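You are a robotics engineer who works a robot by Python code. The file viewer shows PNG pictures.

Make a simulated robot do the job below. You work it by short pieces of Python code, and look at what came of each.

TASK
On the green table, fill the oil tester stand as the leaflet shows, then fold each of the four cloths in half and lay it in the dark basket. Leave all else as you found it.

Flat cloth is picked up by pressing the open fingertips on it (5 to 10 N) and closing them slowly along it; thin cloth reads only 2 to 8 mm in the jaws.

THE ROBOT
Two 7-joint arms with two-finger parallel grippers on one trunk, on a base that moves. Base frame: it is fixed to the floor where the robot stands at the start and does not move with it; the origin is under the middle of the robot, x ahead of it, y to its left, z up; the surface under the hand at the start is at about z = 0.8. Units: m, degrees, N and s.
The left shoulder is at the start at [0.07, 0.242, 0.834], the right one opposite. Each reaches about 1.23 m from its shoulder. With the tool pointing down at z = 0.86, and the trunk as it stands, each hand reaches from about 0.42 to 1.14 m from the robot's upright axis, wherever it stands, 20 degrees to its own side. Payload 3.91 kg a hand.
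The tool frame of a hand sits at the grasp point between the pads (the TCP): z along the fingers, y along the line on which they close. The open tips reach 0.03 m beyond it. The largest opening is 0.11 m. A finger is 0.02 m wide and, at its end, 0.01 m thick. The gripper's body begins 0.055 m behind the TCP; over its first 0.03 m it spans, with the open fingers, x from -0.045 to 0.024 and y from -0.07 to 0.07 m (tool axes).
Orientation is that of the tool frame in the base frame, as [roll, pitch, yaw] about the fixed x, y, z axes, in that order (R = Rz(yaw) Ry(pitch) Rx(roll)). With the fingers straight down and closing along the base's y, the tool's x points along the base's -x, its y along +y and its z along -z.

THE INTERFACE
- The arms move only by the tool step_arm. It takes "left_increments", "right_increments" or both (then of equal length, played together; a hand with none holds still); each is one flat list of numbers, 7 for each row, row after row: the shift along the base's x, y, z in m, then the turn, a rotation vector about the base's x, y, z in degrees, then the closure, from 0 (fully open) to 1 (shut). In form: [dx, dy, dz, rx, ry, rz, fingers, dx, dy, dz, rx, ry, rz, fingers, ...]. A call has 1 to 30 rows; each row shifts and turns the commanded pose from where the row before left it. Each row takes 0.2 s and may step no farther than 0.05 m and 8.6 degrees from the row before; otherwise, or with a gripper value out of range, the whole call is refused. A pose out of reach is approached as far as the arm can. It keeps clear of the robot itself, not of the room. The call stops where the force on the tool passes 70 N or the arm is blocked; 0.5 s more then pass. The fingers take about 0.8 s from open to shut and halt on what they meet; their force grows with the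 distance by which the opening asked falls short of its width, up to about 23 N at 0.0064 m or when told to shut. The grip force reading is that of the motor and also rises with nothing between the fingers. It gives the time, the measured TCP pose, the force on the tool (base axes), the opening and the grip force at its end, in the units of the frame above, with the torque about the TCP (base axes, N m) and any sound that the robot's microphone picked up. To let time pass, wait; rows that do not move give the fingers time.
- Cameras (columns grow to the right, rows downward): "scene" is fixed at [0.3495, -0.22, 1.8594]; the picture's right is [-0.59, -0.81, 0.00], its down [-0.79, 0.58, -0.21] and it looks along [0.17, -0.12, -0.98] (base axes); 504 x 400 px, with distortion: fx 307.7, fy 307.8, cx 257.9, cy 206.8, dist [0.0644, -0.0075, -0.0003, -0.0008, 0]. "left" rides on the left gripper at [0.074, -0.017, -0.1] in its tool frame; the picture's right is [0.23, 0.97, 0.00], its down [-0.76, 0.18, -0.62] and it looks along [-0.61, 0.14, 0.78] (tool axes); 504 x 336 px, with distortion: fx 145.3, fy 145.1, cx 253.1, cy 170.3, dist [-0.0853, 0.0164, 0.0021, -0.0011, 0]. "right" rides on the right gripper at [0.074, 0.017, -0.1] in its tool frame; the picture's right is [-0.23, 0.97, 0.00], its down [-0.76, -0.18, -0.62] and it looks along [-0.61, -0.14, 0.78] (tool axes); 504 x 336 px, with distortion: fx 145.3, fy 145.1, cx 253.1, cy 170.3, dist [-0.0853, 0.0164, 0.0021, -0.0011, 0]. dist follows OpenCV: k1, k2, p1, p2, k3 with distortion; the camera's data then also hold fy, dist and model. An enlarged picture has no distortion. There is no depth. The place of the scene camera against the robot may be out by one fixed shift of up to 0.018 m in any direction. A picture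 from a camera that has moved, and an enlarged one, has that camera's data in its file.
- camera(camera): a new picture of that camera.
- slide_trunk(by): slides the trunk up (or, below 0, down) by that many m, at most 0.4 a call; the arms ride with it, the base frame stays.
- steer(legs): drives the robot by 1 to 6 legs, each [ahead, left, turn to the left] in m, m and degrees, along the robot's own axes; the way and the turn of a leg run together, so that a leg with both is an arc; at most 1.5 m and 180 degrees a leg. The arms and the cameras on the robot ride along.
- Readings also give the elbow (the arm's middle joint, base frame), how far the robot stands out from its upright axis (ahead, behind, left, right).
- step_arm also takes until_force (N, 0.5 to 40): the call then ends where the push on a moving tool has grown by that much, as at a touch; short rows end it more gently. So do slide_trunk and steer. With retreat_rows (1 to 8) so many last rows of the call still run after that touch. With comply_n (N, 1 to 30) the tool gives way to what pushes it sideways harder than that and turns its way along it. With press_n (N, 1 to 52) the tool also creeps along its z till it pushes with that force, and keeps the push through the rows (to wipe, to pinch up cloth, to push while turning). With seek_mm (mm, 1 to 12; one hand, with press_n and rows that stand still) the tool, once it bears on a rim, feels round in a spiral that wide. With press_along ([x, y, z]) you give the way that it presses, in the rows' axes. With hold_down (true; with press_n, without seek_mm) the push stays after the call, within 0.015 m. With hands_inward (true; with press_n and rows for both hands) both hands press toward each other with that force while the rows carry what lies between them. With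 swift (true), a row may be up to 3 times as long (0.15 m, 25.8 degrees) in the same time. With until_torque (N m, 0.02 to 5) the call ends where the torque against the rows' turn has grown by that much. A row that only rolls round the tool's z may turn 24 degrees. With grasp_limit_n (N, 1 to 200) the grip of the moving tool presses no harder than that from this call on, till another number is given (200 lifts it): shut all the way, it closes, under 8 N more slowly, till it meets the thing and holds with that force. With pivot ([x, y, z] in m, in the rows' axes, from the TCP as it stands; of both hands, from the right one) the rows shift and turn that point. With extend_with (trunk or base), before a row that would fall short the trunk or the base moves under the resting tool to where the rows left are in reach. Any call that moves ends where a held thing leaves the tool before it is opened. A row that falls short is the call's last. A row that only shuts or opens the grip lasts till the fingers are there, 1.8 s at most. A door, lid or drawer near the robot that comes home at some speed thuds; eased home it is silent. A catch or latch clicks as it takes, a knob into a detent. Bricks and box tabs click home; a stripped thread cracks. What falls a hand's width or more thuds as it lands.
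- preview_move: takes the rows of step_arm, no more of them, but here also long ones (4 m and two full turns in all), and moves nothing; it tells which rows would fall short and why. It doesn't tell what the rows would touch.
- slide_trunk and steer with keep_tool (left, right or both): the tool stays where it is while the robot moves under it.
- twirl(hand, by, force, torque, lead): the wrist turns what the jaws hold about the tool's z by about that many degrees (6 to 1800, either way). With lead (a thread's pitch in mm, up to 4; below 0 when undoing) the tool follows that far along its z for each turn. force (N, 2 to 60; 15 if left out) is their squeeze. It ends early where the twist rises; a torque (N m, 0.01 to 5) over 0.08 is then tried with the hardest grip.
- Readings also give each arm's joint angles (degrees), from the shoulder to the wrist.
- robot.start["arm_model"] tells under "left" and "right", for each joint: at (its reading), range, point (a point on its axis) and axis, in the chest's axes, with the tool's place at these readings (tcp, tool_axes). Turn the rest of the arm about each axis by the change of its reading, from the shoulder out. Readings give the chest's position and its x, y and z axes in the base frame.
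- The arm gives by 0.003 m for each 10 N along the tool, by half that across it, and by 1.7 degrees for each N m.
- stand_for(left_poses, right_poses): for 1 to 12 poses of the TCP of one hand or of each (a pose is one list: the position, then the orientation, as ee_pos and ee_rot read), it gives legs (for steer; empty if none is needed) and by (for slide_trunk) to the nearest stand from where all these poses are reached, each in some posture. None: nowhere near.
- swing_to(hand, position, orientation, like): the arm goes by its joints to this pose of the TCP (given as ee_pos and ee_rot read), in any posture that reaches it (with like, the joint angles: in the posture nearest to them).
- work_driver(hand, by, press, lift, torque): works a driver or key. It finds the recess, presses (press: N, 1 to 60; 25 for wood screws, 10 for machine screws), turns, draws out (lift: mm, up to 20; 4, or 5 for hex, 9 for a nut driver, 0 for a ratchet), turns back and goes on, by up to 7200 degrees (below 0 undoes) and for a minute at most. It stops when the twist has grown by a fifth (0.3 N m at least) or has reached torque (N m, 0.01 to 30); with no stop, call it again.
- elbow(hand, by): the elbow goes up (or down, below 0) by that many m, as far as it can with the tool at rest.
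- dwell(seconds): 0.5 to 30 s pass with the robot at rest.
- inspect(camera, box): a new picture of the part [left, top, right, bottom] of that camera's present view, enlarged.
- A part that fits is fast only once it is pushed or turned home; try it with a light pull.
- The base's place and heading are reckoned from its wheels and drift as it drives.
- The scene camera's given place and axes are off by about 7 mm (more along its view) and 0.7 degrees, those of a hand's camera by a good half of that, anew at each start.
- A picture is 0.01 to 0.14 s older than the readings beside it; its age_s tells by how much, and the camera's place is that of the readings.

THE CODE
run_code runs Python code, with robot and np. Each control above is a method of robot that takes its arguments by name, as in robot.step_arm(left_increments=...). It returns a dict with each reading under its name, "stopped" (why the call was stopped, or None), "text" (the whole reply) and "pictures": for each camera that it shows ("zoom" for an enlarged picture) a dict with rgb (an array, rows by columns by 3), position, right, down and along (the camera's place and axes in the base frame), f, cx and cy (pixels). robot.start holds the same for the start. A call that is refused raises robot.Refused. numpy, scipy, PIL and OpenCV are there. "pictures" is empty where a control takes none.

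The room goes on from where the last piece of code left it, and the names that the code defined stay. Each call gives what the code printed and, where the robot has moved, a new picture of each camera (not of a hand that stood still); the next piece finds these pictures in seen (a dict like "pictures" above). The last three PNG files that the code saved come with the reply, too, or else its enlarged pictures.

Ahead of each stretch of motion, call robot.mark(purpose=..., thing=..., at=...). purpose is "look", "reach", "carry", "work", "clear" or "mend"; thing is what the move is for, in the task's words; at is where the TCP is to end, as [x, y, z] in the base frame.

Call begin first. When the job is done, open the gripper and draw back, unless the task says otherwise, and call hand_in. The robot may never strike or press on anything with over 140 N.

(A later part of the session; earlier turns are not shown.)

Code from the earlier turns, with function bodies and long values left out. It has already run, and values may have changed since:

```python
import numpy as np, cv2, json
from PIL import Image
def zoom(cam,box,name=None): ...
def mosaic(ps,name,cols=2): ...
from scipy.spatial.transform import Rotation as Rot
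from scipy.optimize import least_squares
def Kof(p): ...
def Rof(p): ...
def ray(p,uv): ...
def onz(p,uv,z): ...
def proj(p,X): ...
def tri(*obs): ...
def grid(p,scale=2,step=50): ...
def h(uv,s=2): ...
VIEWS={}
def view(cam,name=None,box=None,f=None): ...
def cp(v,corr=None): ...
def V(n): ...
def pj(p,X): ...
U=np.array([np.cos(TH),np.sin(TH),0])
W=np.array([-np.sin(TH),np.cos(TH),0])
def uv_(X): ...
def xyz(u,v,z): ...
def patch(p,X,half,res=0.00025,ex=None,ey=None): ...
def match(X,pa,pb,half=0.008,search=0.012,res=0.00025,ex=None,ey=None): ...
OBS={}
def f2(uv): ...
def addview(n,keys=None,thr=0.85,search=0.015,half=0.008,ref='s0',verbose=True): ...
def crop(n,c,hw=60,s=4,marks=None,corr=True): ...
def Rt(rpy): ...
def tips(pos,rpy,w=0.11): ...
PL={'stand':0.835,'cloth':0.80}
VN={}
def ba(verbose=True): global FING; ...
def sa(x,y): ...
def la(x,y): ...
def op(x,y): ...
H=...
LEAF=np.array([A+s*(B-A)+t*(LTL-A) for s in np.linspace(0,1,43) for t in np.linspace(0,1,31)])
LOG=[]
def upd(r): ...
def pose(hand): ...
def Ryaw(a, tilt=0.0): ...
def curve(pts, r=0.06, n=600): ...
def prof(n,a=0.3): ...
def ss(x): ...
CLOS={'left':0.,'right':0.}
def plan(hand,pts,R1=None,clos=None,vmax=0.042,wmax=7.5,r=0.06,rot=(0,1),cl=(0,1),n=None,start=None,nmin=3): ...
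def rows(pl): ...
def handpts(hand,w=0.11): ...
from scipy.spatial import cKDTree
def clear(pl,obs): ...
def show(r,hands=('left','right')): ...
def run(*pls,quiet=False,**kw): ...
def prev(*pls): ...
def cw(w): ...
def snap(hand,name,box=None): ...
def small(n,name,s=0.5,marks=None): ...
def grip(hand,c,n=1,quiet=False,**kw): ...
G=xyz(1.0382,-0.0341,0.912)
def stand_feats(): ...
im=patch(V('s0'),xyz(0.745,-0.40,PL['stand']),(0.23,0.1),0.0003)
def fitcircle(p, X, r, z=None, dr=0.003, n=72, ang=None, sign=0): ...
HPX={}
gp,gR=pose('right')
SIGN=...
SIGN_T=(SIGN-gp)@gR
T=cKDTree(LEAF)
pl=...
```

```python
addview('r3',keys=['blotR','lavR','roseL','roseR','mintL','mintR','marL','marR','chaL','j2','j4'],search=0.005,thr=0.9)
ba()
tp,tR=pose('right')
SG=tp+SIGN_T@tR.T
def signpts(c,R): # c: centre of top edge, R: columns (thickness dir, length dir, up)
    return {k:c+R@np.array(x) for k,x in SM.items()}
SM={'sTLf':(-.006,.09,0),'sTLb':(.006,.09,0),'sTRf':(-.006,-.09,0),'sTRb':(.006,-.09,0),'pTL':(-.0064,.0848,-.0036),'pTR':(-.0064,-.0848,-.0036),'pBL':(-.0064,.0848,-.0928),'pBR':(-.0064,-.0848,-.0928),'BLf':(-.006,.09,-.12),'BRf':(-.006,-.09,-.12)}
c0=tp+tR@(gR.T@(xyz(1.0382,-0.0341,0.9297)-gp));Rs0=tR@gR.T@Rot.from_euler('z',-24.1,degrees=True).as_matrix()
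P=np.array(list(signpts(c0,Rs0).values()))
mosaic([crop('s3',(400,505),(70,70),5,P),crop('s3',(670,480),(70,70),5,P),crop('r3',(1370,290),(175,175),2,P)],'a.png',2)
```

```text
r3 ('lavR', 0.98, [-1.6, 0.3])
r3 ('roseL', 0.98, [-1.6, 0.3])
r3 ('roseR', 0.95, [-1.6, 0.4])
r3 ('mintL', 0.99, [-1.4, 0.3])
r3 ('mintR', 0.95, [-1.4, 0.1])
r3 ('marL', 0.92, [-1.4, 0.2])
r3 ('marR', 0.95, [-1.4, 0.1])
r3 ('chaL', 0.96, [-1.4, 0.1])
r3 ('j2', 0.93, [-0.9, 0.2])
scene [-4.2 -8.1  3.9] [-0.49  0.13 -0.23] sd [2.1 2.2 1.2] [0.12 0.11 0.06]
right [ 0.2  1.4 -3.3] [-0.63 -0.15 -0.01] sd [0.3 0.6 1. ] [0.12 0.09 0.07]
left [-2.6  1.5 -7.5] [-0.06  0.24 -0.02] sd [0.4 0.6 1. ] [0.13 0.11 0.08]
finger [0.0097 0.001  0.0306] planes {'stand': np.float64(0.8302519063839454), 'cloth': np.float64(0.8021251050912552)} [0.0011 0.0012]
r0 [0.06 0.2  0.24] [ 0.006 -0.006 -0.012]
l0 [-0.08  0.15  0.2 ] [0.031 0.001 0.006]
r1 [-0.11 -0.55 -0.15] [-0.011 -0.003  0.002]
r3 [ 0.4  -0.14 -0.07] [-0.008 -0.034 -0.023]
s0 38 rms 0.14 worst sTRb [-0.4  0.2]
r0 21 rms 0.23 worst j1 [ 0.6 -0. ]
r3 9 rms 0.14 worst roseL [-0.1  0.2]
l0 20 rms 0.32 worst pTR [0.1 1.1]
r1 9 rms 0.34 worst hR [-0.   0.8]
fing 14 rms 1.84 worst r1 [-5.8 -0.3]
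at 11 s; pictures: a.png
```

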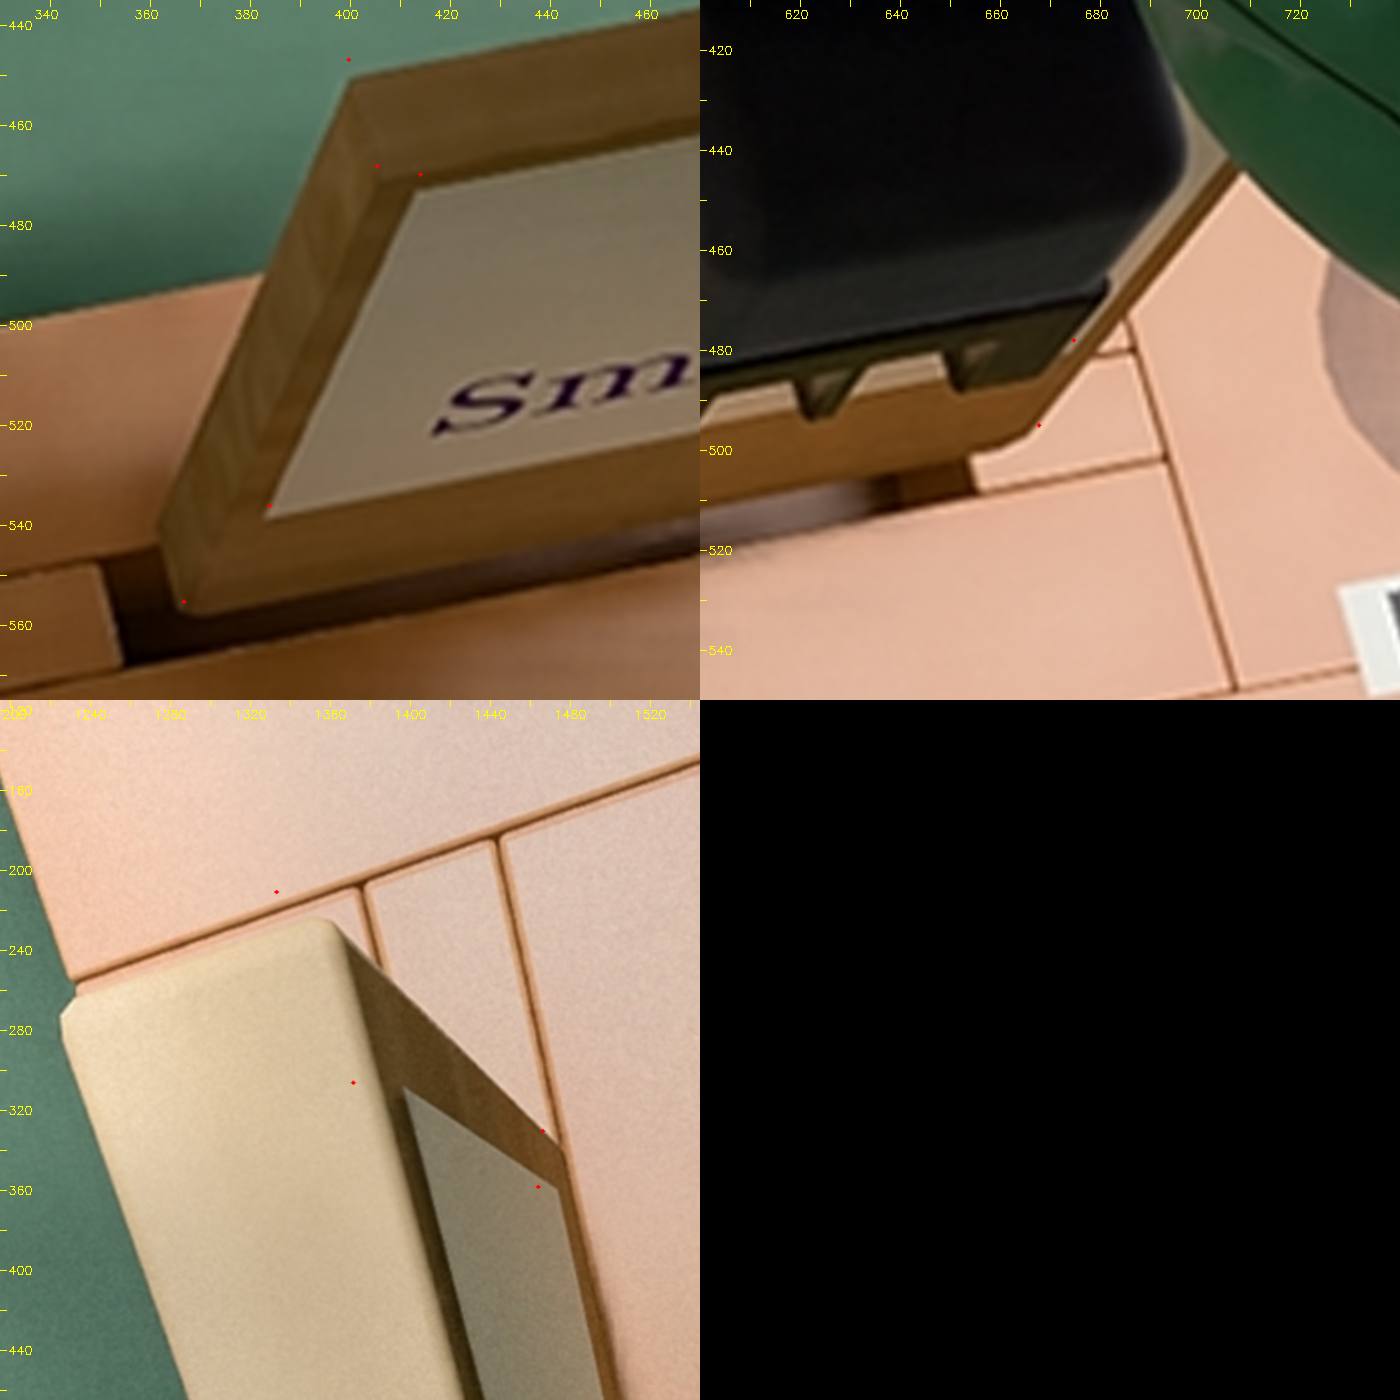

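```python
def V(n):
    q=cp(VIEWS[n])
    if n in VN:
        R=Rot.from_rotvec(VN[n][3:]).as_matrix()@Rof(q);q['position']=q['position']+VN[n][:3];q['right'],q['down'],q['along']=R.T
    return q
ob=[('s3','pTL',(413,473.2)),('s3','pBL',(383,538.7)),('s3','sTLb',(400,450.6)),('s3','sTLf',(406.5,471.5)),('r3','pTR',(1396,308)),('r3','pBR',(1474,360)),('r3','sTRf',(1362,221)),('r3','sTRb',(1222,270))]
def f(x):
    P=signpts(c0+x[:3],Rot.from_rotvec(x[3:]).as_matrix()@Rs0)
    return np.concatenate([(pj(V(n),P[k])-uv)/(0.5 if n[0]=='s' else (1.5 if k[0]=='p' else 4)) for n,k,uv in ob])
s=least_squares(f,np.zeros(6),x_scale=.001);print(s.x[:3],np.degrees(s.x[3:]),s.fun.round(1))
cS=c0+s.x[:3];RS=Rot.from_rotvec(s.x[3:]).as_matrix()@Rs0
HO={k:onz(V('s0'),uv,PL['stand']) for k,uv in HPX.items()}
slot=(HO['blot']+HO['bean'])/2
im=patch(V('s0'),slot,(0.1,0.012),0.00015);cv2.line(im,(0,80),(2000,80),(255,0,0),1)
for d in(-600,600): cv2.line(im,(667+d,0),(667+d,160),(255,0,0),1)
Image.fromarray(im).save('a.png')
ax=HO['blot']-HO['bean'];print('slot',uv_(slot),np.degrees(np.arctan2(-(ax@U),ax@W)))
for dv in(.09,0,-.09): print('bottom',uv_(cS+RS@[0,dv,-.12]),'top',uv_(cS+RS@[0,dv,0]))
print('tcp',uv_(tp))
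```

```text
[-0.0013  0.0013 -0.0001] [ 0.0307 -0.303   0.1505] [ 1.6  0.4  0.1  0.1 -1.1 -0.4 -2.7  0.5  0.3  0.2  0.2  1.  -0.3 -1.9 -1.3 -1.3]
slot [ 0.7719 -0.4047  0.8303] 0.17769257312841935
bottom [ 0.7692 -0.3157  0.8498] top [ 0.7695 -0.3154  0.9698]
bottom [ 0.7698 -0.4057  0.8501] top [ 0.77   -0.4054  0.9701]
bottom [ 0.7703 -0.4957  0.8503] top [ 0.7706 -0.4954  0.9703]
tcp [ 0.7709 -0.4051  0.955 ]
at 11 s; pictures: a.png
```

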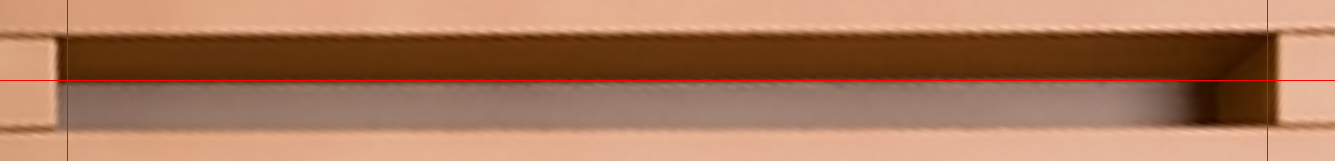

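```python
botT=tR.T@(cS+RS@[0,0,-.12]-tp)
def held(hand,xT): p,R=pose(hand);return p+R@xT
def lin(hand,d,n,c=None,dR=None,**kw):
    c=CLOS[hand] if c is None else c;d=np.array(d,float);dR=np.zeros(3) if dR is None else np.array(dR)
    r=upd(robot.step_arm(**{hand+'_increments':[float(x) for x in list(d/n)+list(dR/n)+[c]]*n},**kw));CLOS[hand]=c;LOG.append(r['text']);show(r,[hand]);return r
tgt=slot+[0,0,0.005]
robot.mark(purpose='carry',thing='sign into the slot of the oil tester stand',at=(tp+slot-held('right',botT)+[0,0,-0.023]).tolist())
r=lin('right',tgt-held('right',botT),3,dR=[0,0,-0.15],until_force=6)
e=slot-held('right',botT);print('err',uv_(e))
if not r['stopped'] and np.linalg.norm(e[:2])<0.0009:
    r=lin('right',[0,0,-0.036],8,until_force=6);print(uv_(slot-held('right',botT)));print(r['text'])
```

```text
t 12.2 stopped None
right uvz [ 0.7733 -0.4038  0.9401] rot [179.9, 0.1, -114.0] F [0.0, 0.0, -1.1] T [0.01, 0.0, 0.01] w 0.0117 gf 23.1 q [15.5, 100.7, 9.2, 103.2, 106.6, -110.9, -50.3] elb [ 0.3883 -0.6728  0.947 ]
err [-0.0002 -0.0004 -0.0049]
t 14.1 stopped stopped in row 7 (right hand): the force on the tool changed by as much as was asked; the commanded pose now lies on the row's line, as far along as the tool got
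right uvz [ 0.7737 -0.4043  0.9173] rot [179.9, 0.6, -114.0] F [-0.3, 0.0, -0.5] T [0.08, -0.08, -0.01] w 0.0117 gf 23.4 q [20.5, 106.7, -3.2, 104.6, 110.2, -102.2, -52.7] elb [ 0.3596 -0.6726  0.992 ]
[-0.0006 -0.0008  0.0179]
clock: 14.1
left_ee_pos: [0.775, -0.0889, 1.0711]
left_ee_rot: [179.8, 0.0, 180.0]
left_wrist_force: [-0.4, -0.2, -0.1]
left_torque: [0.04, -0.04, -0.01]
left_grip_width: 0.11
left_gripper_force: 0.1
left_joint angles: [130.3, 12.1, -103.8, 72.8, -51.7, 97.7, -121.4]
left_elbow: [0.485, 0.321, 1.175]
right_ee_pos: [0.5388, -0.6869, 0.9173]
right_ee_rot: [179.9, 0.6, -114.0]
right_wrist_force: [-0.3, 0.0, -0.5]
right_torque: [0.08, -0.08, -0.01]
right_grip_width: 0.0117
right_gripper_force: 23.4
right_joint angles: [20.5, 106.7, -3.2, 104.6, 110.2, -102.2, -52.7]
right_elbow: [0.051, -0.761, 0.992]
right joints allow a turn about the tool's z of: [250.0, -120.0]
trunk travel left (down, up): [-0.28, 0.66]
robot x, y, heading: [-0.0024, -0.0002, 0.1]
stands out: [0.83, 0.27, 0.41, 0.85]
chest position: [0.0062, -0.004, 0.8348]
chest axes: [[1.0, 0.0, -0.0073], [0.0, 1.0, 0.0047], [0.0073, -0.0047, 1.0]]
stopped in row 7 (right hand): the force on the tool changed by as much as was asked; the commanded pose now lies on the row's line, as far along as the tool got
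at 14 s; pictures: scene, right
```

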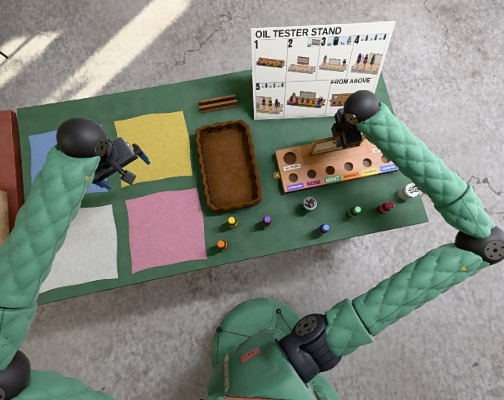

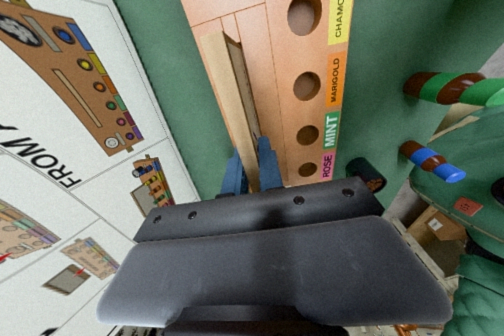

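```python
snap('right','r4');view('scene','s4',box=[200,120,435,262])
addview('r4',keys=['lavR','roseL','roseR','mintL','mintR','marL','marR','chaL','j2','j4'],search=0.004,thr=0.9,verbose=False)
ba(False)
mosaic([crop('r3',(2580,550),(280,120),2.4),crop('r3',(2420,960),(420,150),1.6)],'a.png',1)
mosaic([crop('s0',(2400,1068),(85,70),6),crop('s0',(1805,1150),(70,70),6)],'b.png',2)
small('r4','c.png')
```

```text
at 14 s; pictures: a.png, c.png
```

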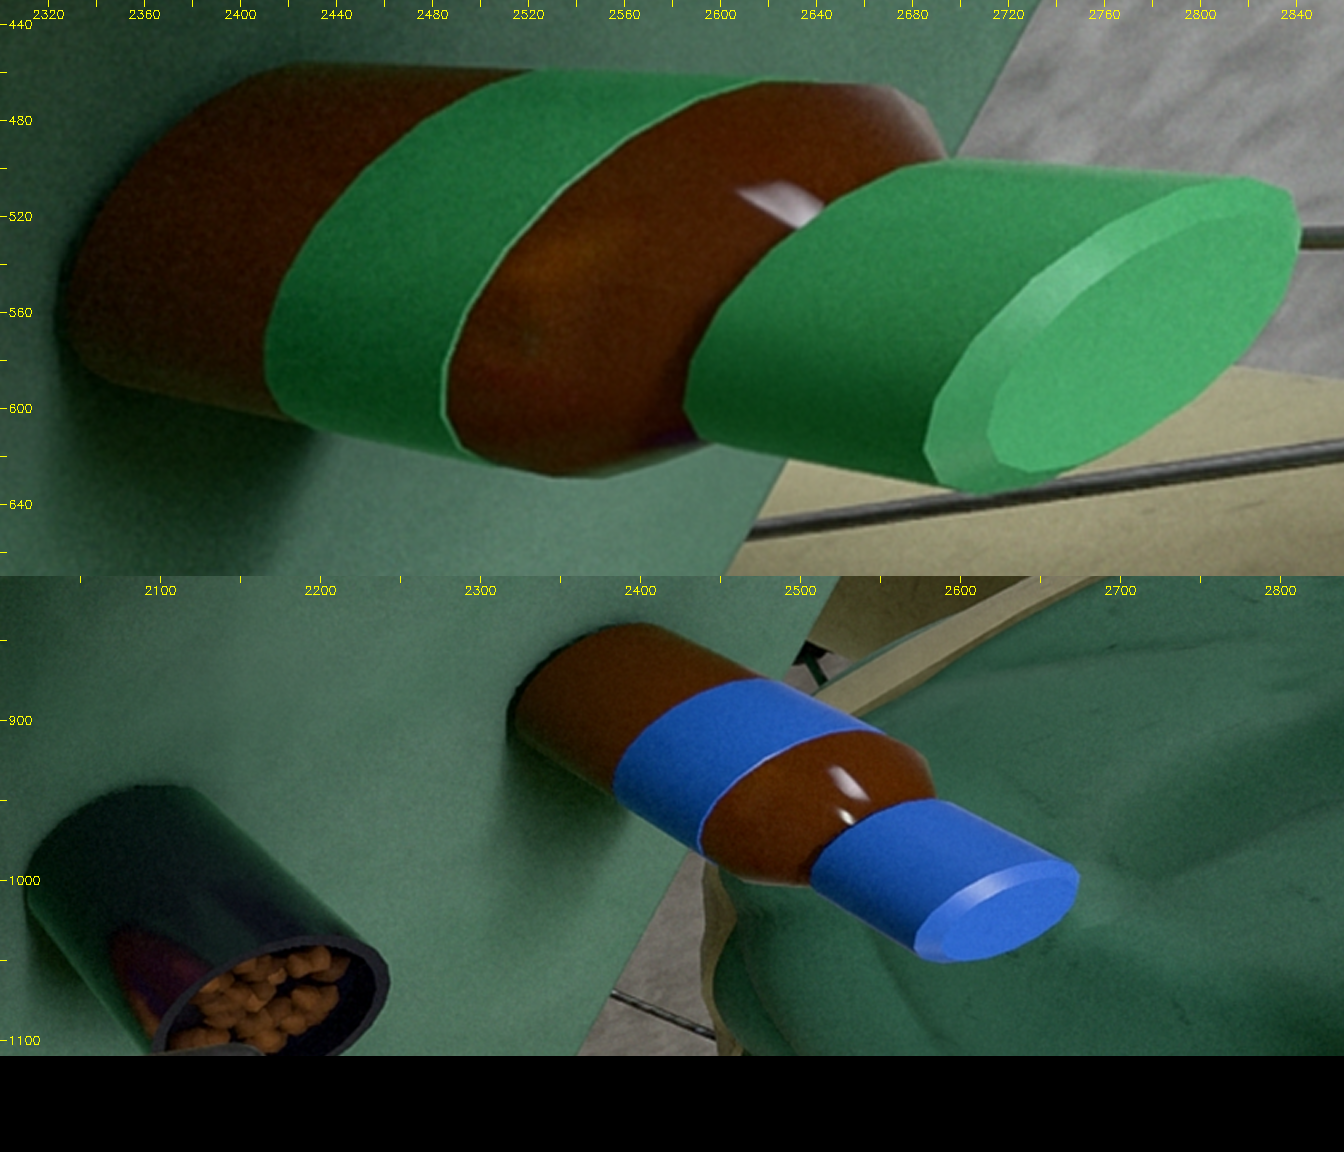

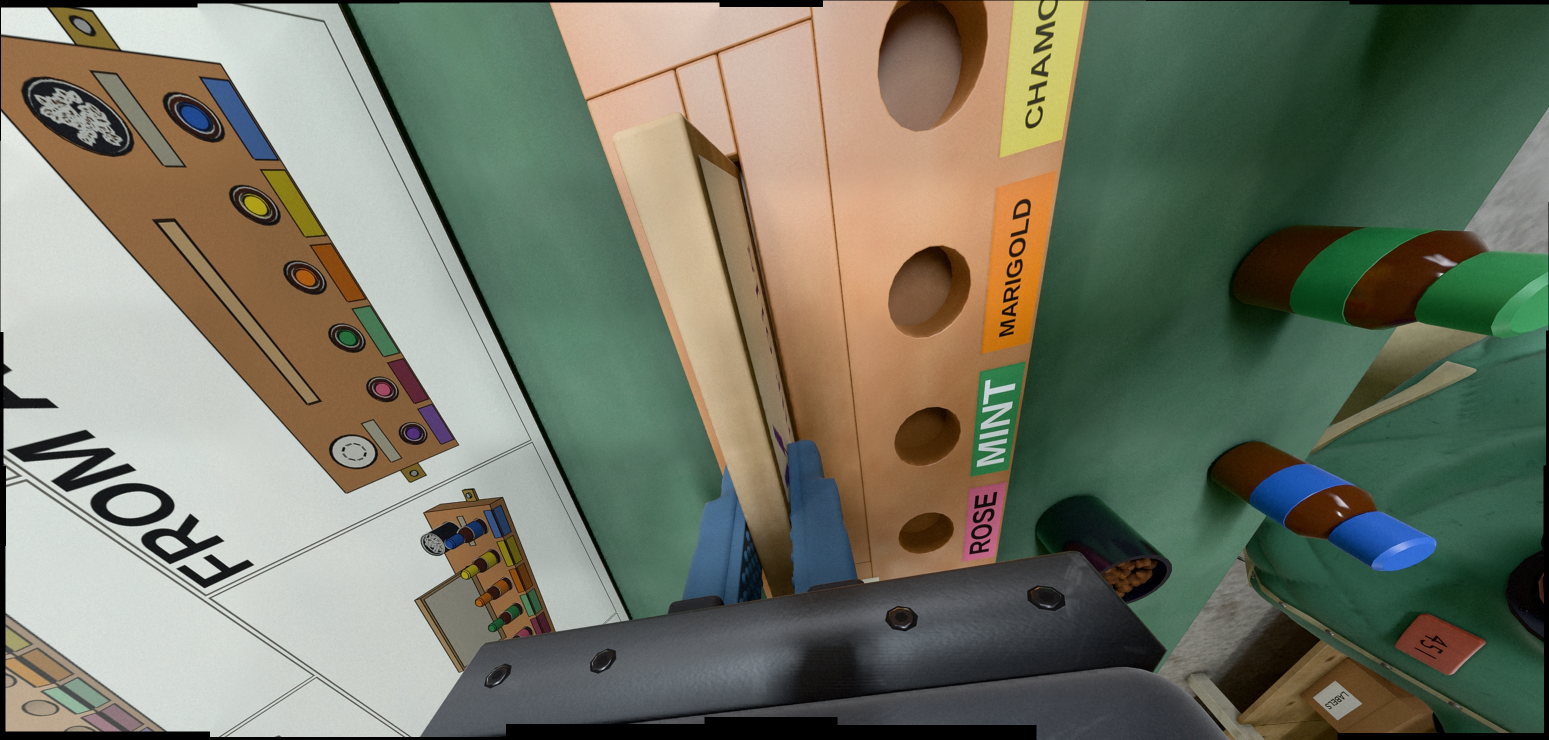

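```python
ZT=0.801
g,e=tri((V('s0'),f2((1047,587))),(V('r3'),(2775,572)));print('green top',uv_(g),e)
b,e=tri((V('s0'),f2((955,639))),(V('r3'),(2628,1026)));print('blue top',uv_(b),e)
c,e=tri((V('s0'),f2((906,568))),(V('r3'),(2168,1082)));print('bean top',uv_(c),e)
def rings(n,X,spec,hw,s,center=None):
    p=V(n);a=np.linspace(0,2*np.pi,24,endpoint=False)
    P=np.concatenate([np.stack([X[0]+r*np.cos(a),X[1]+r*np.sin(a),0*a+z],1) for r,z in spec])
    return crop(n,pj(p,P).mean(0) if center is None else center,hw,s,P)
BS=[(0.0148,ZT),(0.015,0.827),(0.015,0.847),(0.0105,0.866),(0.0105,g[2]-0.002)]
mosaic([rings('r3',g,BS,(280,120),2.4),rings('r3',c,[(0.022,ZT),(0.022,c[2])],(280,120),2.4)],'a.png',1)
bl=onz(V('s0'),f2((1205,530)),c[2])
mosaic([rings('s0',bl,[(0.022,ZT),(0.022,c[2])],(85,70),4),rings('s0',c,[(0.022,ZT),(0.022,c[2])],(85,70),4),rings('s0',g,BS,(85,70),4),rings('s0',b,BS,(85,70),4)],'b.png',2)
print(uv_(bl))
```

```text
green top [ 0.5387 -0.4078  0.8867] [0.0007, 0.0007]
blue top [ 0.5043 -0.2961  0.8885] [0.0002, 0.0002]
bean top [ 0.594  -0.2704  0.8585] [0.0008, 0.0008]
[ 0.5697 -0.6078  0.8585]
at 14 s; pictures: a.png, b.png
```

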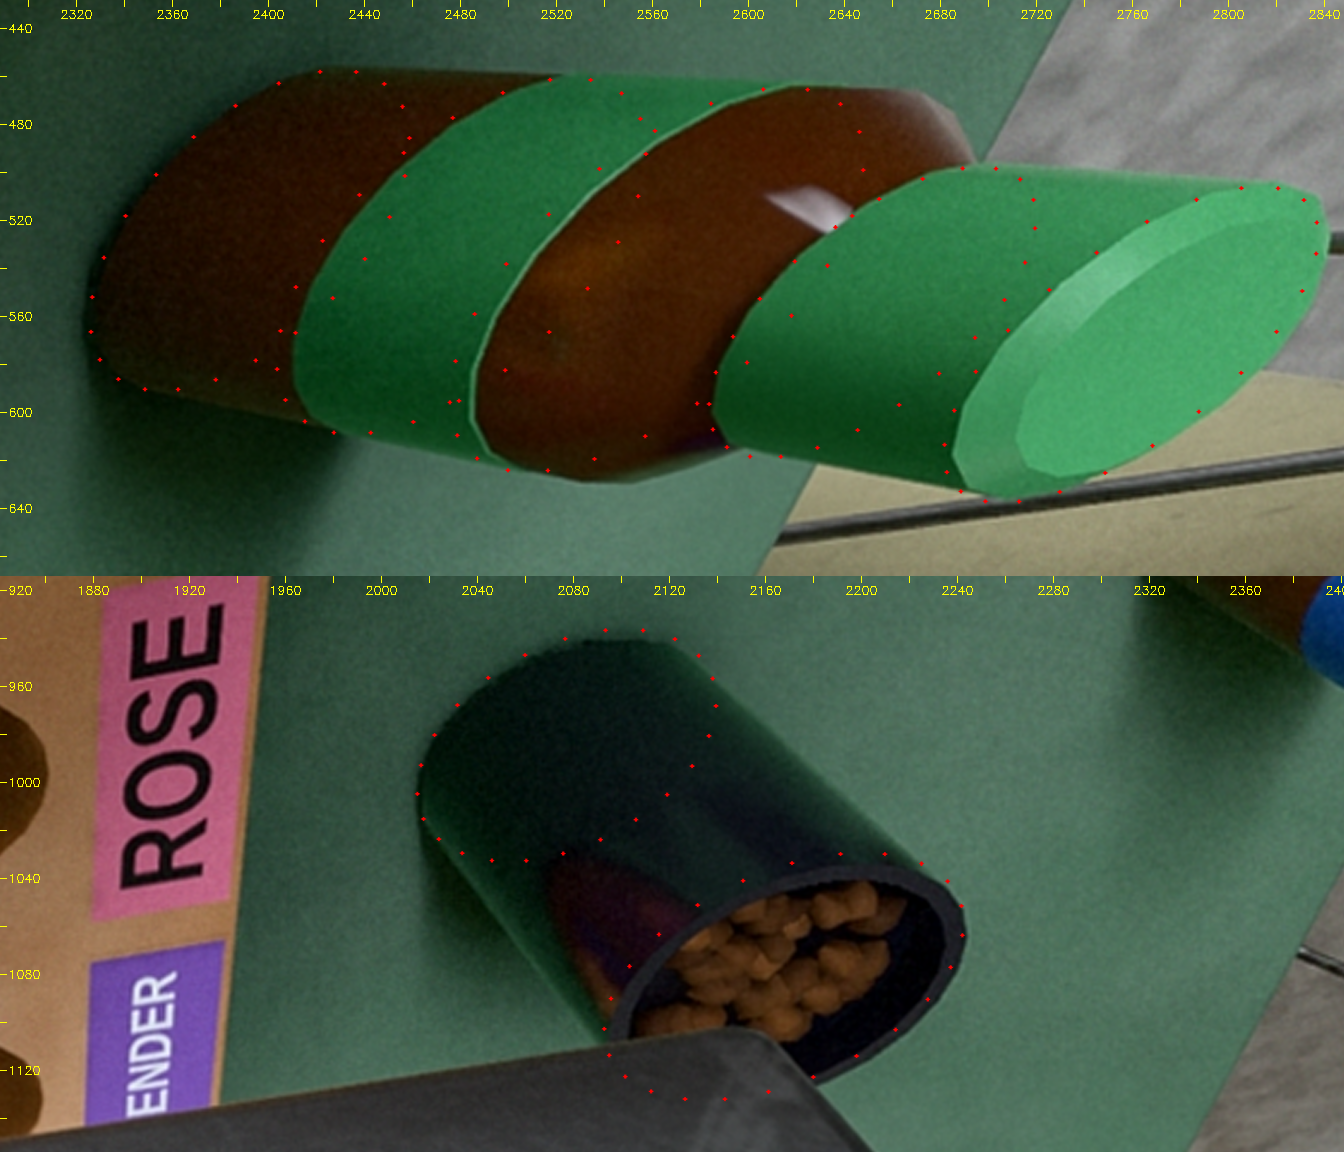

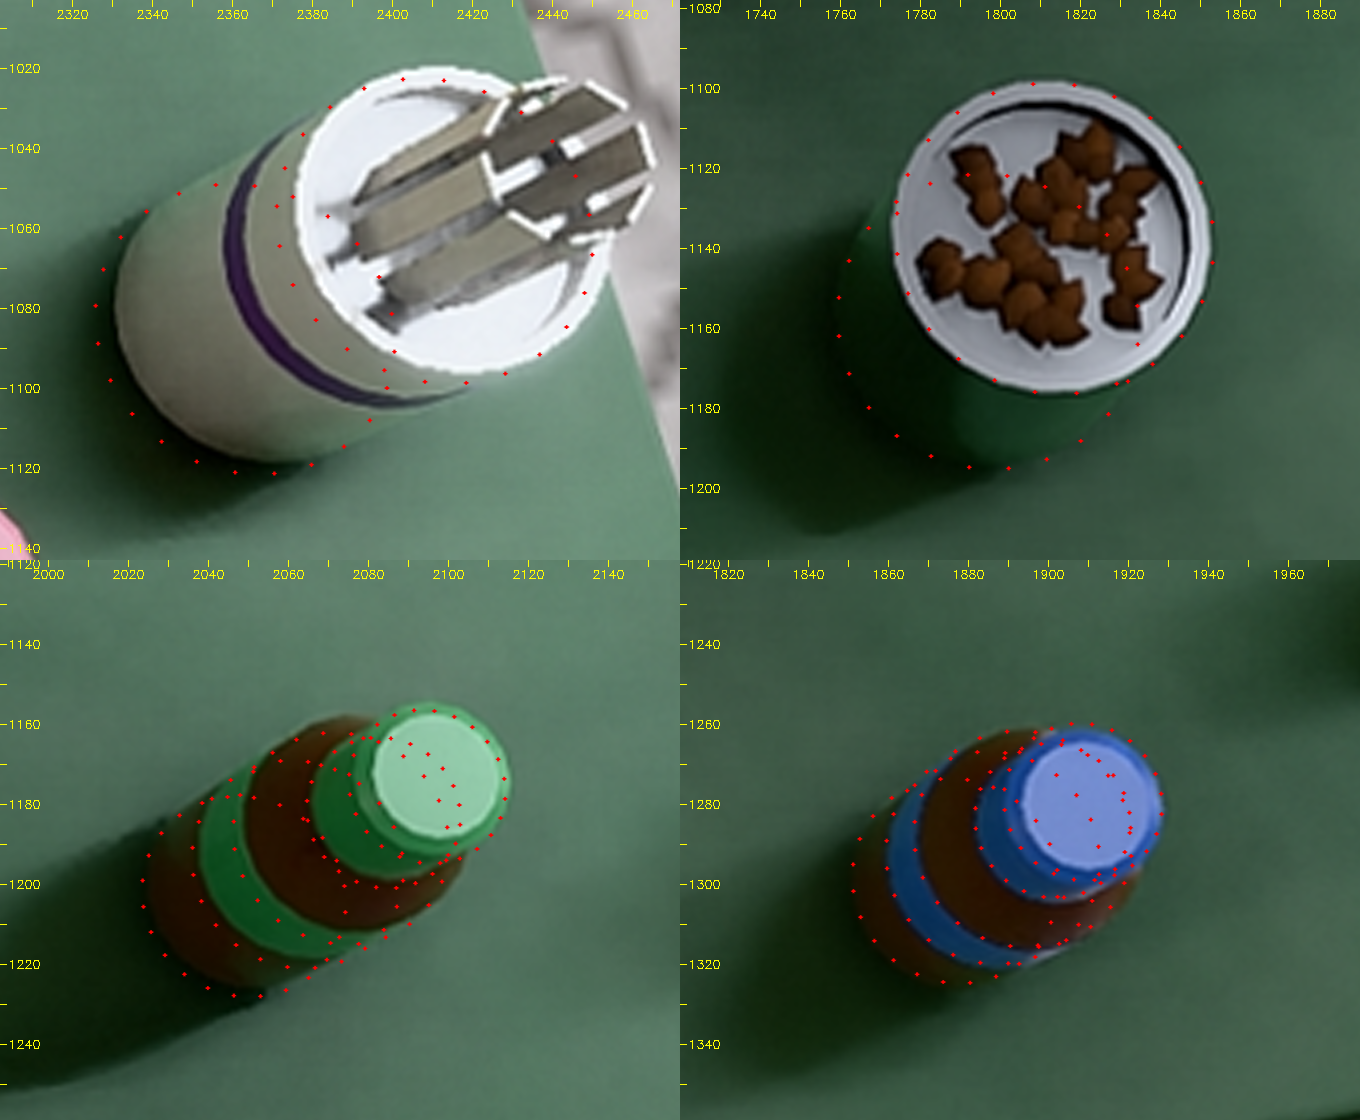

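```python
BT={'purple':(779,616),'yellow':(671,620),'orange':(639,690),'blue':(955,639),'green':(1047,587),'pink':(1145,573)}
OPX={}
for k,uv in BT.items():
    X,r_,e=fitcircle(V('s0'),onz(V('s0'),f2(uv),0.888),0.0085,dr=0.0016,sign=-1);OPX[k]=pj(V('s0'),X);print(k,uv_(X),round(r_,4),round(e,5))
    if k in('blue','green'):
        X2,r_,e=fitcircle(V('r3'),X,0.0085,dr=0.0012);print('   r3',uv_(X2),round(r_,4),round(e,5),uv_(tri((V('s0'),OPX[k]),(V('r3'),pj(V('r3'),X2)))[0]))
for k,uv in {'bean':(1812.5,1137),'blot':(2416,1058)}.items():
    X,r_,e=fitcircle(V('s0'),onz(V('s0'),uv,0.860),0.022,dr=0.0016,sign=-1);OPX[k]=pj(V('s0'),X);print(k,uv_(X),round(r_,4),round(e,5))
OB={k:onz(V('s0'),uv,0.860 if k in('bean','blot') else 0.888) for k,uv in OPX.items()}
HO={k:onz(V('s0'),uv,PL['stand']) for k,uv in HPX.items()}
mosaic([rings('r3',OB['bean'],[(0.022,0.802),(0.022,0.860)],(170,140),2),rings('s0',OB['blot'],[(0.022,0.802),(0.022,0.860),(0.011,0.894)],(85,70),4)],'a.png',2)
print(PL)
```

```text
purple [ 0.5663 -0.1192  0.888 ] 0.0094 0.00029
yellow [ 0.5853 -0.0057  0.888 ] 0.0092 0.00031
orange [0.5196 0.0405 0.888 ] 0.0097 0.00029
blue [ 0.5034 -0.2956  0.888 ] 0.0084 9e-05
   r3 [ 0.5034 -0.2957  0.888 ] 0.0084 0.0001 [ 0.5034 -0.2956  0.888 ]
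green [ 0.5394 -0.4082  0.888 ] 0.0084 3e-05
   r3 [ 0.5395 -0.4084  0.888 ] 0.0084 9e-05 [ 0.5394 -0.4083  0.8879]
pink [ 0.5335 -0.5159  0.888 ] 0.009 0.0002
bean [ 0.5941 -0.2696  0.86  ] 0.0219 5e-05
blot [ 0.5705 -0.6101  0.86  ] 0.022 0.0001
{'stand': np.float64(0.8303098621529018), 'cloth': np.float64(0.8021532051876294)}
at 14 s; pictures: a.png
```

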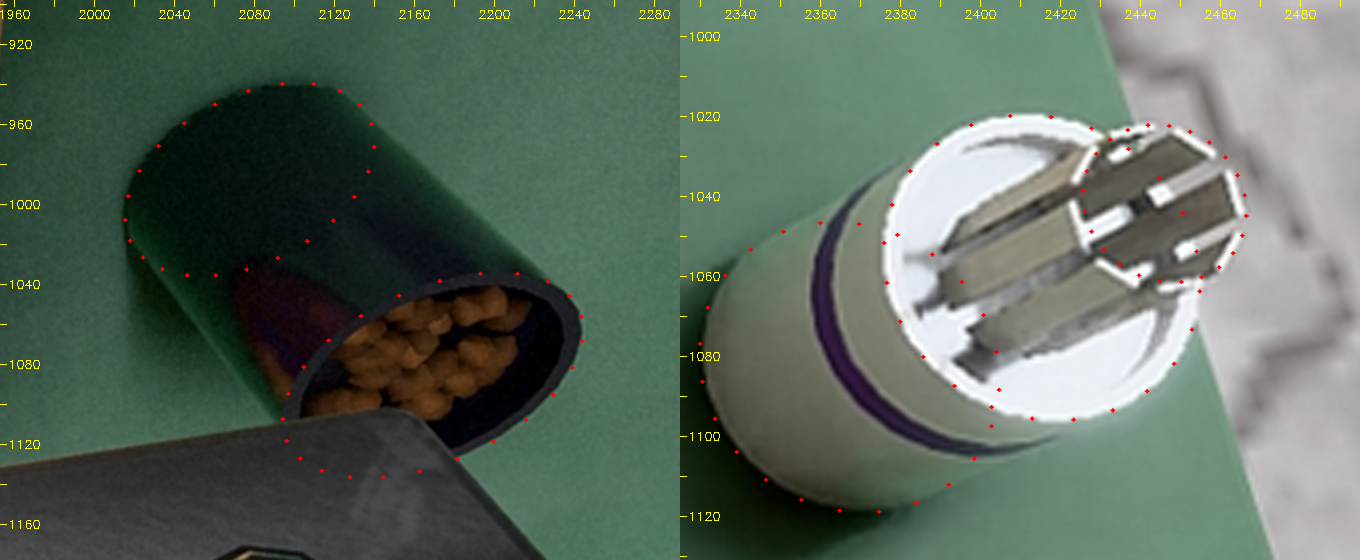

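```python
def cyl(X,r,z0,z1):
    return np.array([[X[0]+r*np.cos(a),X[1]+r*np.sin(a),z] for a in np.linspace(0,6.28,16) for z in np.arange(z0,z1+1e-4,(z1-z0)/8)])
def obstacles(skip=()):
    P=[LEAF,np.array([slot+xyz(du,dv,0)+[0,0,dz] for du in(-.006,.006) for dv in np.linspace(-.09,.09,19) for dz in np.linspace(0,0.1,11)])]
    for k,X in OB.items():
        if k in skip: continue
        if k in('bean','blot'):
            P.append(cyl(X,0.022,X[2]-0.058,X[2]))
            if k=='blot': P.append(cyl(X,0.011,X[2],X[2]+0.035))
        else: P+= [cyl(X,0.015,X[2]-0.086,X[2]-0.03),cyl(X,0.0105,X[2]-0.024,X[2])]
    return np.concatenate(P)
robot.mark(purpose='clear',thing='sign in the oil tester stand',at=(pose('right')[0]+[0,0,0.07]).tolist())
grip('right',cw(0.04))
p0=pose('right')[0];G=OB['bean'].copy();G[2]=0.862
pl=plan('right',[p0+[0,0,0.085],G+[0,0,0.11],G],Ryaw(90),cw(0.068),r=[0.04,0.06],cl=(0.3,0.7),vmax=0.04)
print(len(pl['pos']),clear(pl,obstacles(['bean'])).round(3));prev(pl)
robot.mark(purpose='reach',thing='bean cup',at=G.tolist())
r=run(pl);print('err',uv_(pose('right')[0]-G))
```

```text
t 14.9 stopped None
right uvz [ 0.7733 -0.4039  0.9166] rot [179.9, 0.1, -114.0] F [-0.1, -0.4, -0.3] T [0.05, -0.02, 0.0] w 0.0396 gf 0.1 q [20.2, 106.8, -3.1, 104.7, 110.1, -102.2, -52.6] elb [ 0.3596 -0.6726  0.994 ]
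14 [0.013 0.013 0.013 0.018 0.037 0.035 0.049 0.072 0.094 0.058 0.039 0.031 0.028 0.027]
every row is in reach
t 17.8 stopped None
right uvz [ 0.5938 -0.2688  0.8622] rot [179.7, 0.2, -114.4] F [0.0, -0.3, 0.2] T [0.05, 0.0, 0.0] w 0.0678 gf 0.0 q [29.2, 116.6, -12.0, 133.0, 120.0, -87.8, -32.8] elb [ 0.2886 -0.6707  1.057 ]
err [-0.0003  0.0007  0.0002]
at 18 s; pictures: scene, right
```

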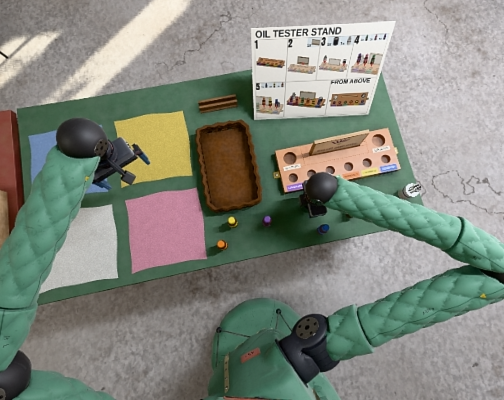

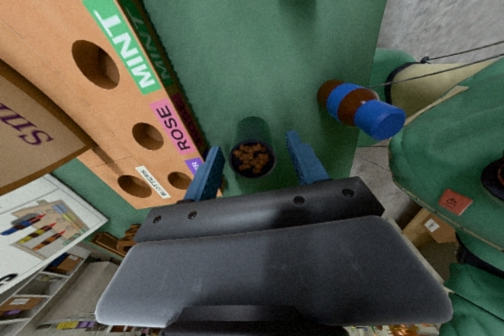

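```python
r=grip('right',1.0)
def grabbed(k,hand='right'):
    p,R=pose(hand);h_=0.058 if k in('bean','blot') else 0.086
    top=R.T@(OB[k]-p);top[1]=0
    return dict(k=k,top=top,bot=top+np.array([0,0,h_]),h=h_,r=0.022 if k in('bean','blot') else 0.015)
def heldclear(pl,g,obs):
    a=np.linspace(0,6.28,12);P=np.array([g['bot']+[g['r']*np.cos(x),g['r']*np.sin(x),-z] for x in a for z in(0,0.02,0.04,0.056)])
    T=cKDTree(obs);return np.array([T.query(p+P@R.T)[0].min() for p,R in zip(pl['pos'],pl['R'])])
g=grabbed('bean');print(g)
p0=pose('right')[0];R1=Ryaw(90);E=HO['bean']+[0,0,0.012]-R1@g['bot']
pl=plan('right',[p0+[0,0,0.07],xyz(0.675,-0.572,0.935),E+[0,0,0.035],E],R1,r=[0.05,0.07,0.03],vmax=0.036)
print(len(pl['pos']),clear(pl,obstacles(['bean'])).round(3),heldclear(pl,g,obstacles(['bean'])).round(3),uv_(pl['pos'])[:,2]-0.06)
if 0.040<r['right_grip_width']<0.046 and clear(pl,obstacles(['bean'])).min()>0.015:
    robot.mark(purpose='carry',thing='bean cup into the BEANS hole',at=(E-[0,0,0.032]).tolist())
    r=run(pl);print('err',uv_(held('right',g['bot'])-HO['bean']))
    snap('right','r5',box=[130,0,400,220]);view('scene','s5',box=[270,100,430,230]);small('r5','a.png',0.8);small('s5','b.png',1)
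```

```text
t 18.9 stopped None
right uvz [ 0.5942 -0.2694  0.8627] rot [179.8, 0.2, -114.5] F [-0.2, 0.8, 2.0] T [0.0, 0.04, 0.0] w 0.0433 gf 23.0 q [29.4, 116.6, -12.1, 132.9, 119.9, -87.8, -32.8] elb [ 0.2876 -0.6711  1.057 ]
{'k': 'bean', 'top': array([0.0002, 0.    , 0.0027]), 'bot': array([0.0002, 0.    , 0.0607]), 'h': 0.058, 'r': 0.022}
19 [0.032 0.035 0.046 0.065 0.074 0.083 0.075 0.068 0.074 0.08  0.074 0.07  0.064 0.066 0.065 0.061 0.049 0.04  0.038] [0.058 0.058 0.058 0.058 0.059 0.068 0.063 0.054 0.058 0.074 0.087 0.086 0.081 0.075 0.058 0.05  0.049 0.049 0.049] [0.8027 0.8057 0.8171 0.8374 0.8617 0.8728 0.8733 0.8735 0.8738 0.874  0.8743 0.8746 0.875  0.8758 0.8768 0.8735 0.8572 0.846  0.843 ]
t 22.8 stopped None
right uvz [ 0.7721 -0.5648  0.9023] rot [-179.9, 0.0, -114.4] F [0.1, -0.3, -1.2] T [0.04, 0.02, 0.0] w 0.0433 gf 22.9 q [38.1, 112.5, -28.2, 95.9, 108.6, -99.2, -70.6] elb [ 0.2882 -0.6917  1.005 ]
err [ 0.     -0.0004  0.0113]
at 23 s; pictures: scene, right, a.png, b.png
```

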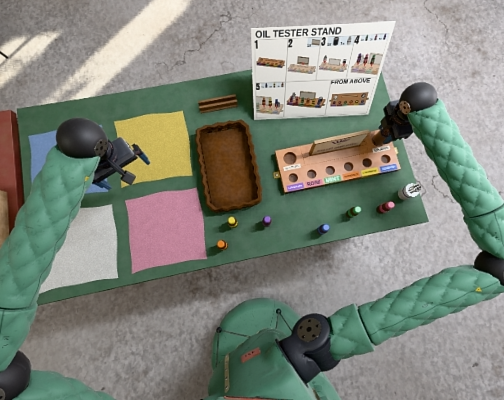

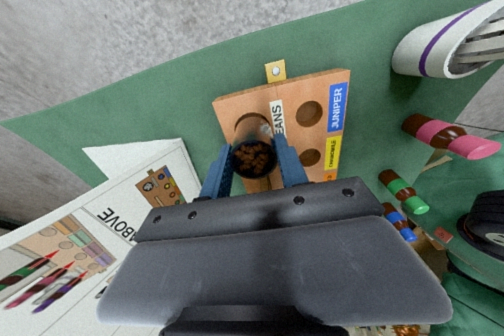

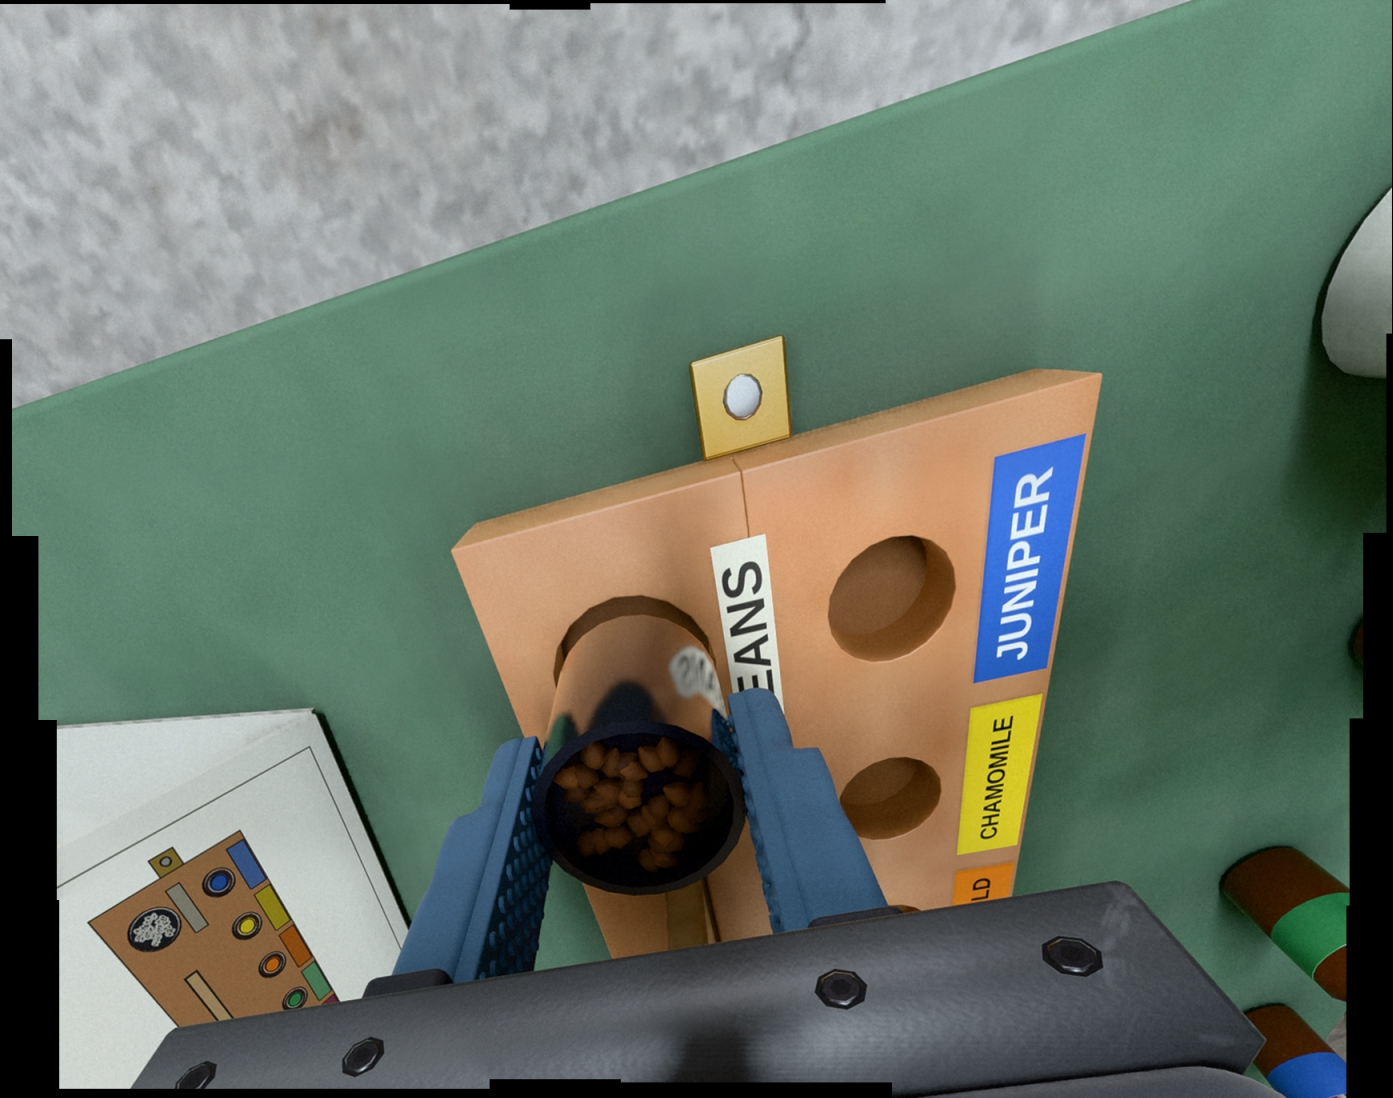

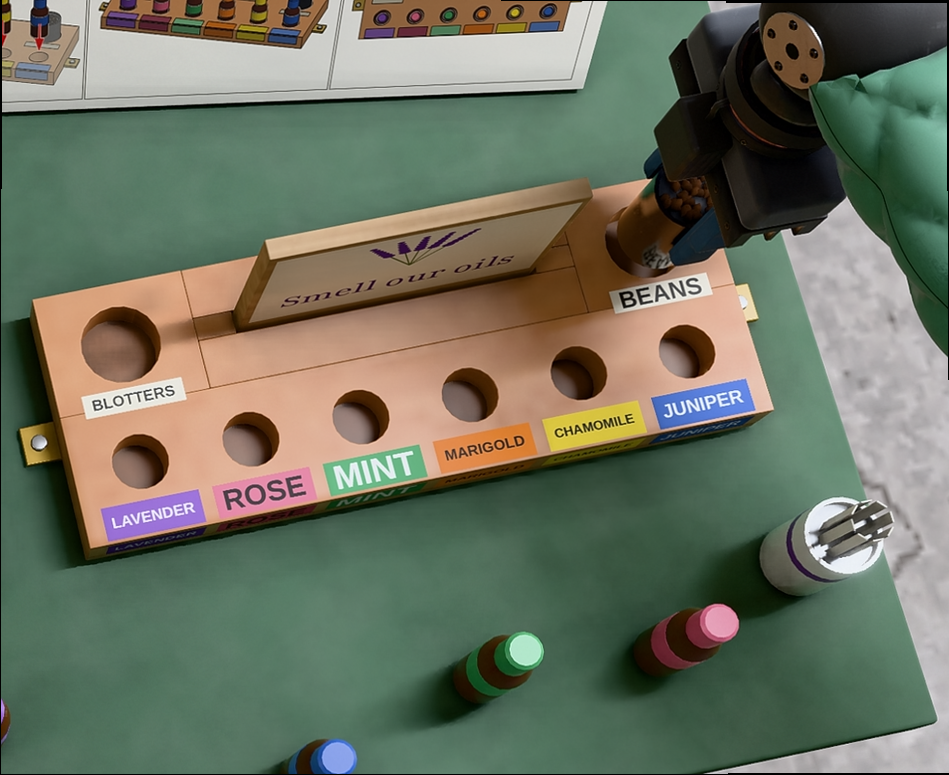

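```python
addview('r5',keys=['beanR','junL','junR','chaL','chaR'],search=0.004,thr=0.9)
ba(False);HO={k:onz(V('s0'),uv,PL['stand']) for k,uv in HPX.items()}
def overlay(n,g,hole,hw=190,s=2.5,hand='right'):
    p,R=pose(hand);a=np.linspace(0,2*np.pi,36,endpoint=False);c=np.stack([np.cos(a),np.sin(a),0*a],1)
    P=np.concatenate([p+(g['bot']+g['r']*c)@R.T,p+(g['top']+(0.022 if g['r']>0.02 else 0.0084)*c)@R.T,HO[hole]+(0.0234 if g['r']>0.02 else 0.0165)*c])
    return crop(n,pj(V(n),P).mean(0),hw,s,P)
mosaic([overlay('r5',g,'bean',230,2)],'a.png',1);print(VN['r5'],uv_(held('right',g['bot'])-HO['bean']))
```

```text
r5 ('beanR', 0.96, [-0.1, 0.0])
r5 ('junL', 0.95, [-0.1, -0.0])
r5 ('junR', 0.95, [-0.1, -0.1])
r5 ('chaL', 0.93, [-0.1, -0.1])
r5 ('chaR', 0.91, [-0.1, -0.0])
[ 0.     -0.      0.      0.     -0.0001 -0.    ] [ 0.0001 -0.0004  0.0113]
at 23 s; pictures: a.png
```

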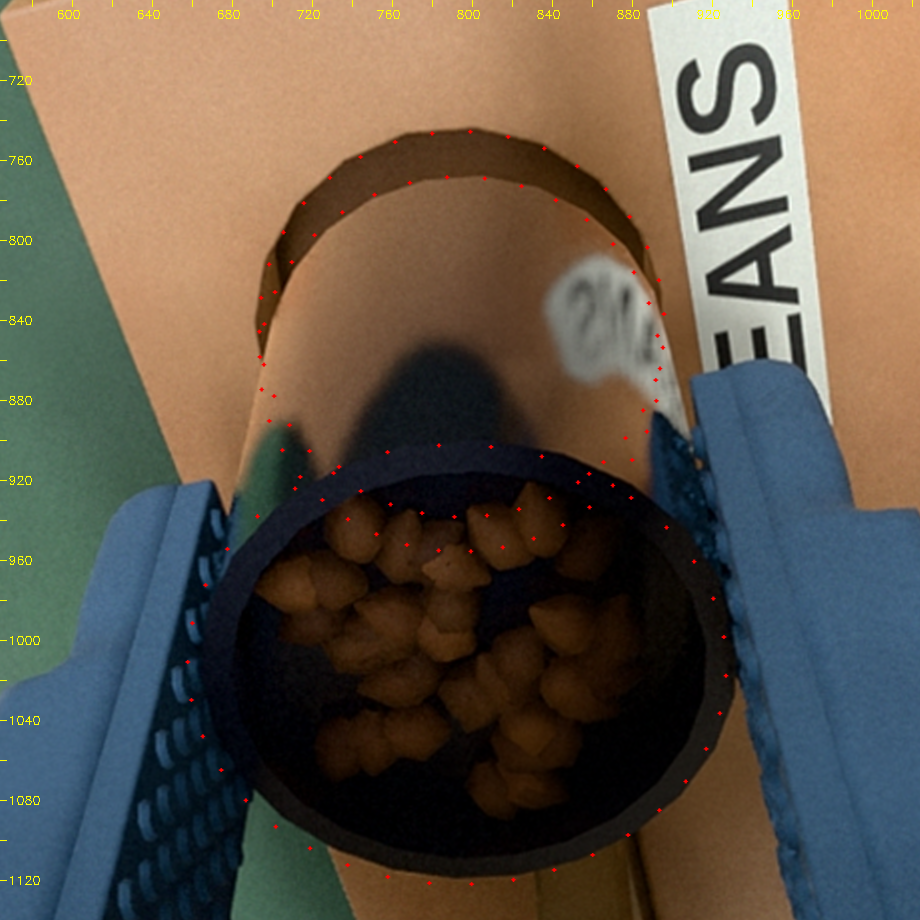

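```python
def insert(g,hole,extra=(0,0),f=5):
    e=HO[hole]-held('right',g['bot'])+xyz(extra[0],extra[1],0)
    d=np.array([0,0,e[2]-0.026]);n=8
    R_=np.tile(np.r_[d/n,0,0,0,1.0],(n,1));R_[0,:2]=e[:2]
    r=upd(robot.step_arm(right_increments=[float(x) for x in R_.ravel()],until_force=f));LOG.append(r['text']);show(r,['right'])
    e=uv_(held('right',g['bot'])-HO[hole]);print('foot against hole',e);return e
e=insert(g,'bean',(0.0003,0))
```

```text
t 25.1 stopped stopped in row 8 (right hand): the force on the tool changed by as much as was asked; the commanded pose now lies on the row's line, as far along as the tool got
right uvz [ 0.7724 -0.5649  0.8708] rot [-179.9, 0.0, -114.4] F [0.4, -0.5, 0.1] T [0.06, -0.01, 0.0] w 0.0433 gf 23.2 q [39.5, 112.5, -32.5, 97.4, 108.0, -96.1, -70.5] elb [ 0.2849 -0.6943  1.    ]
foot against hole [ 0.0003 -0.0005 -0.0202]
at 25 s; pictures: scene, right
```

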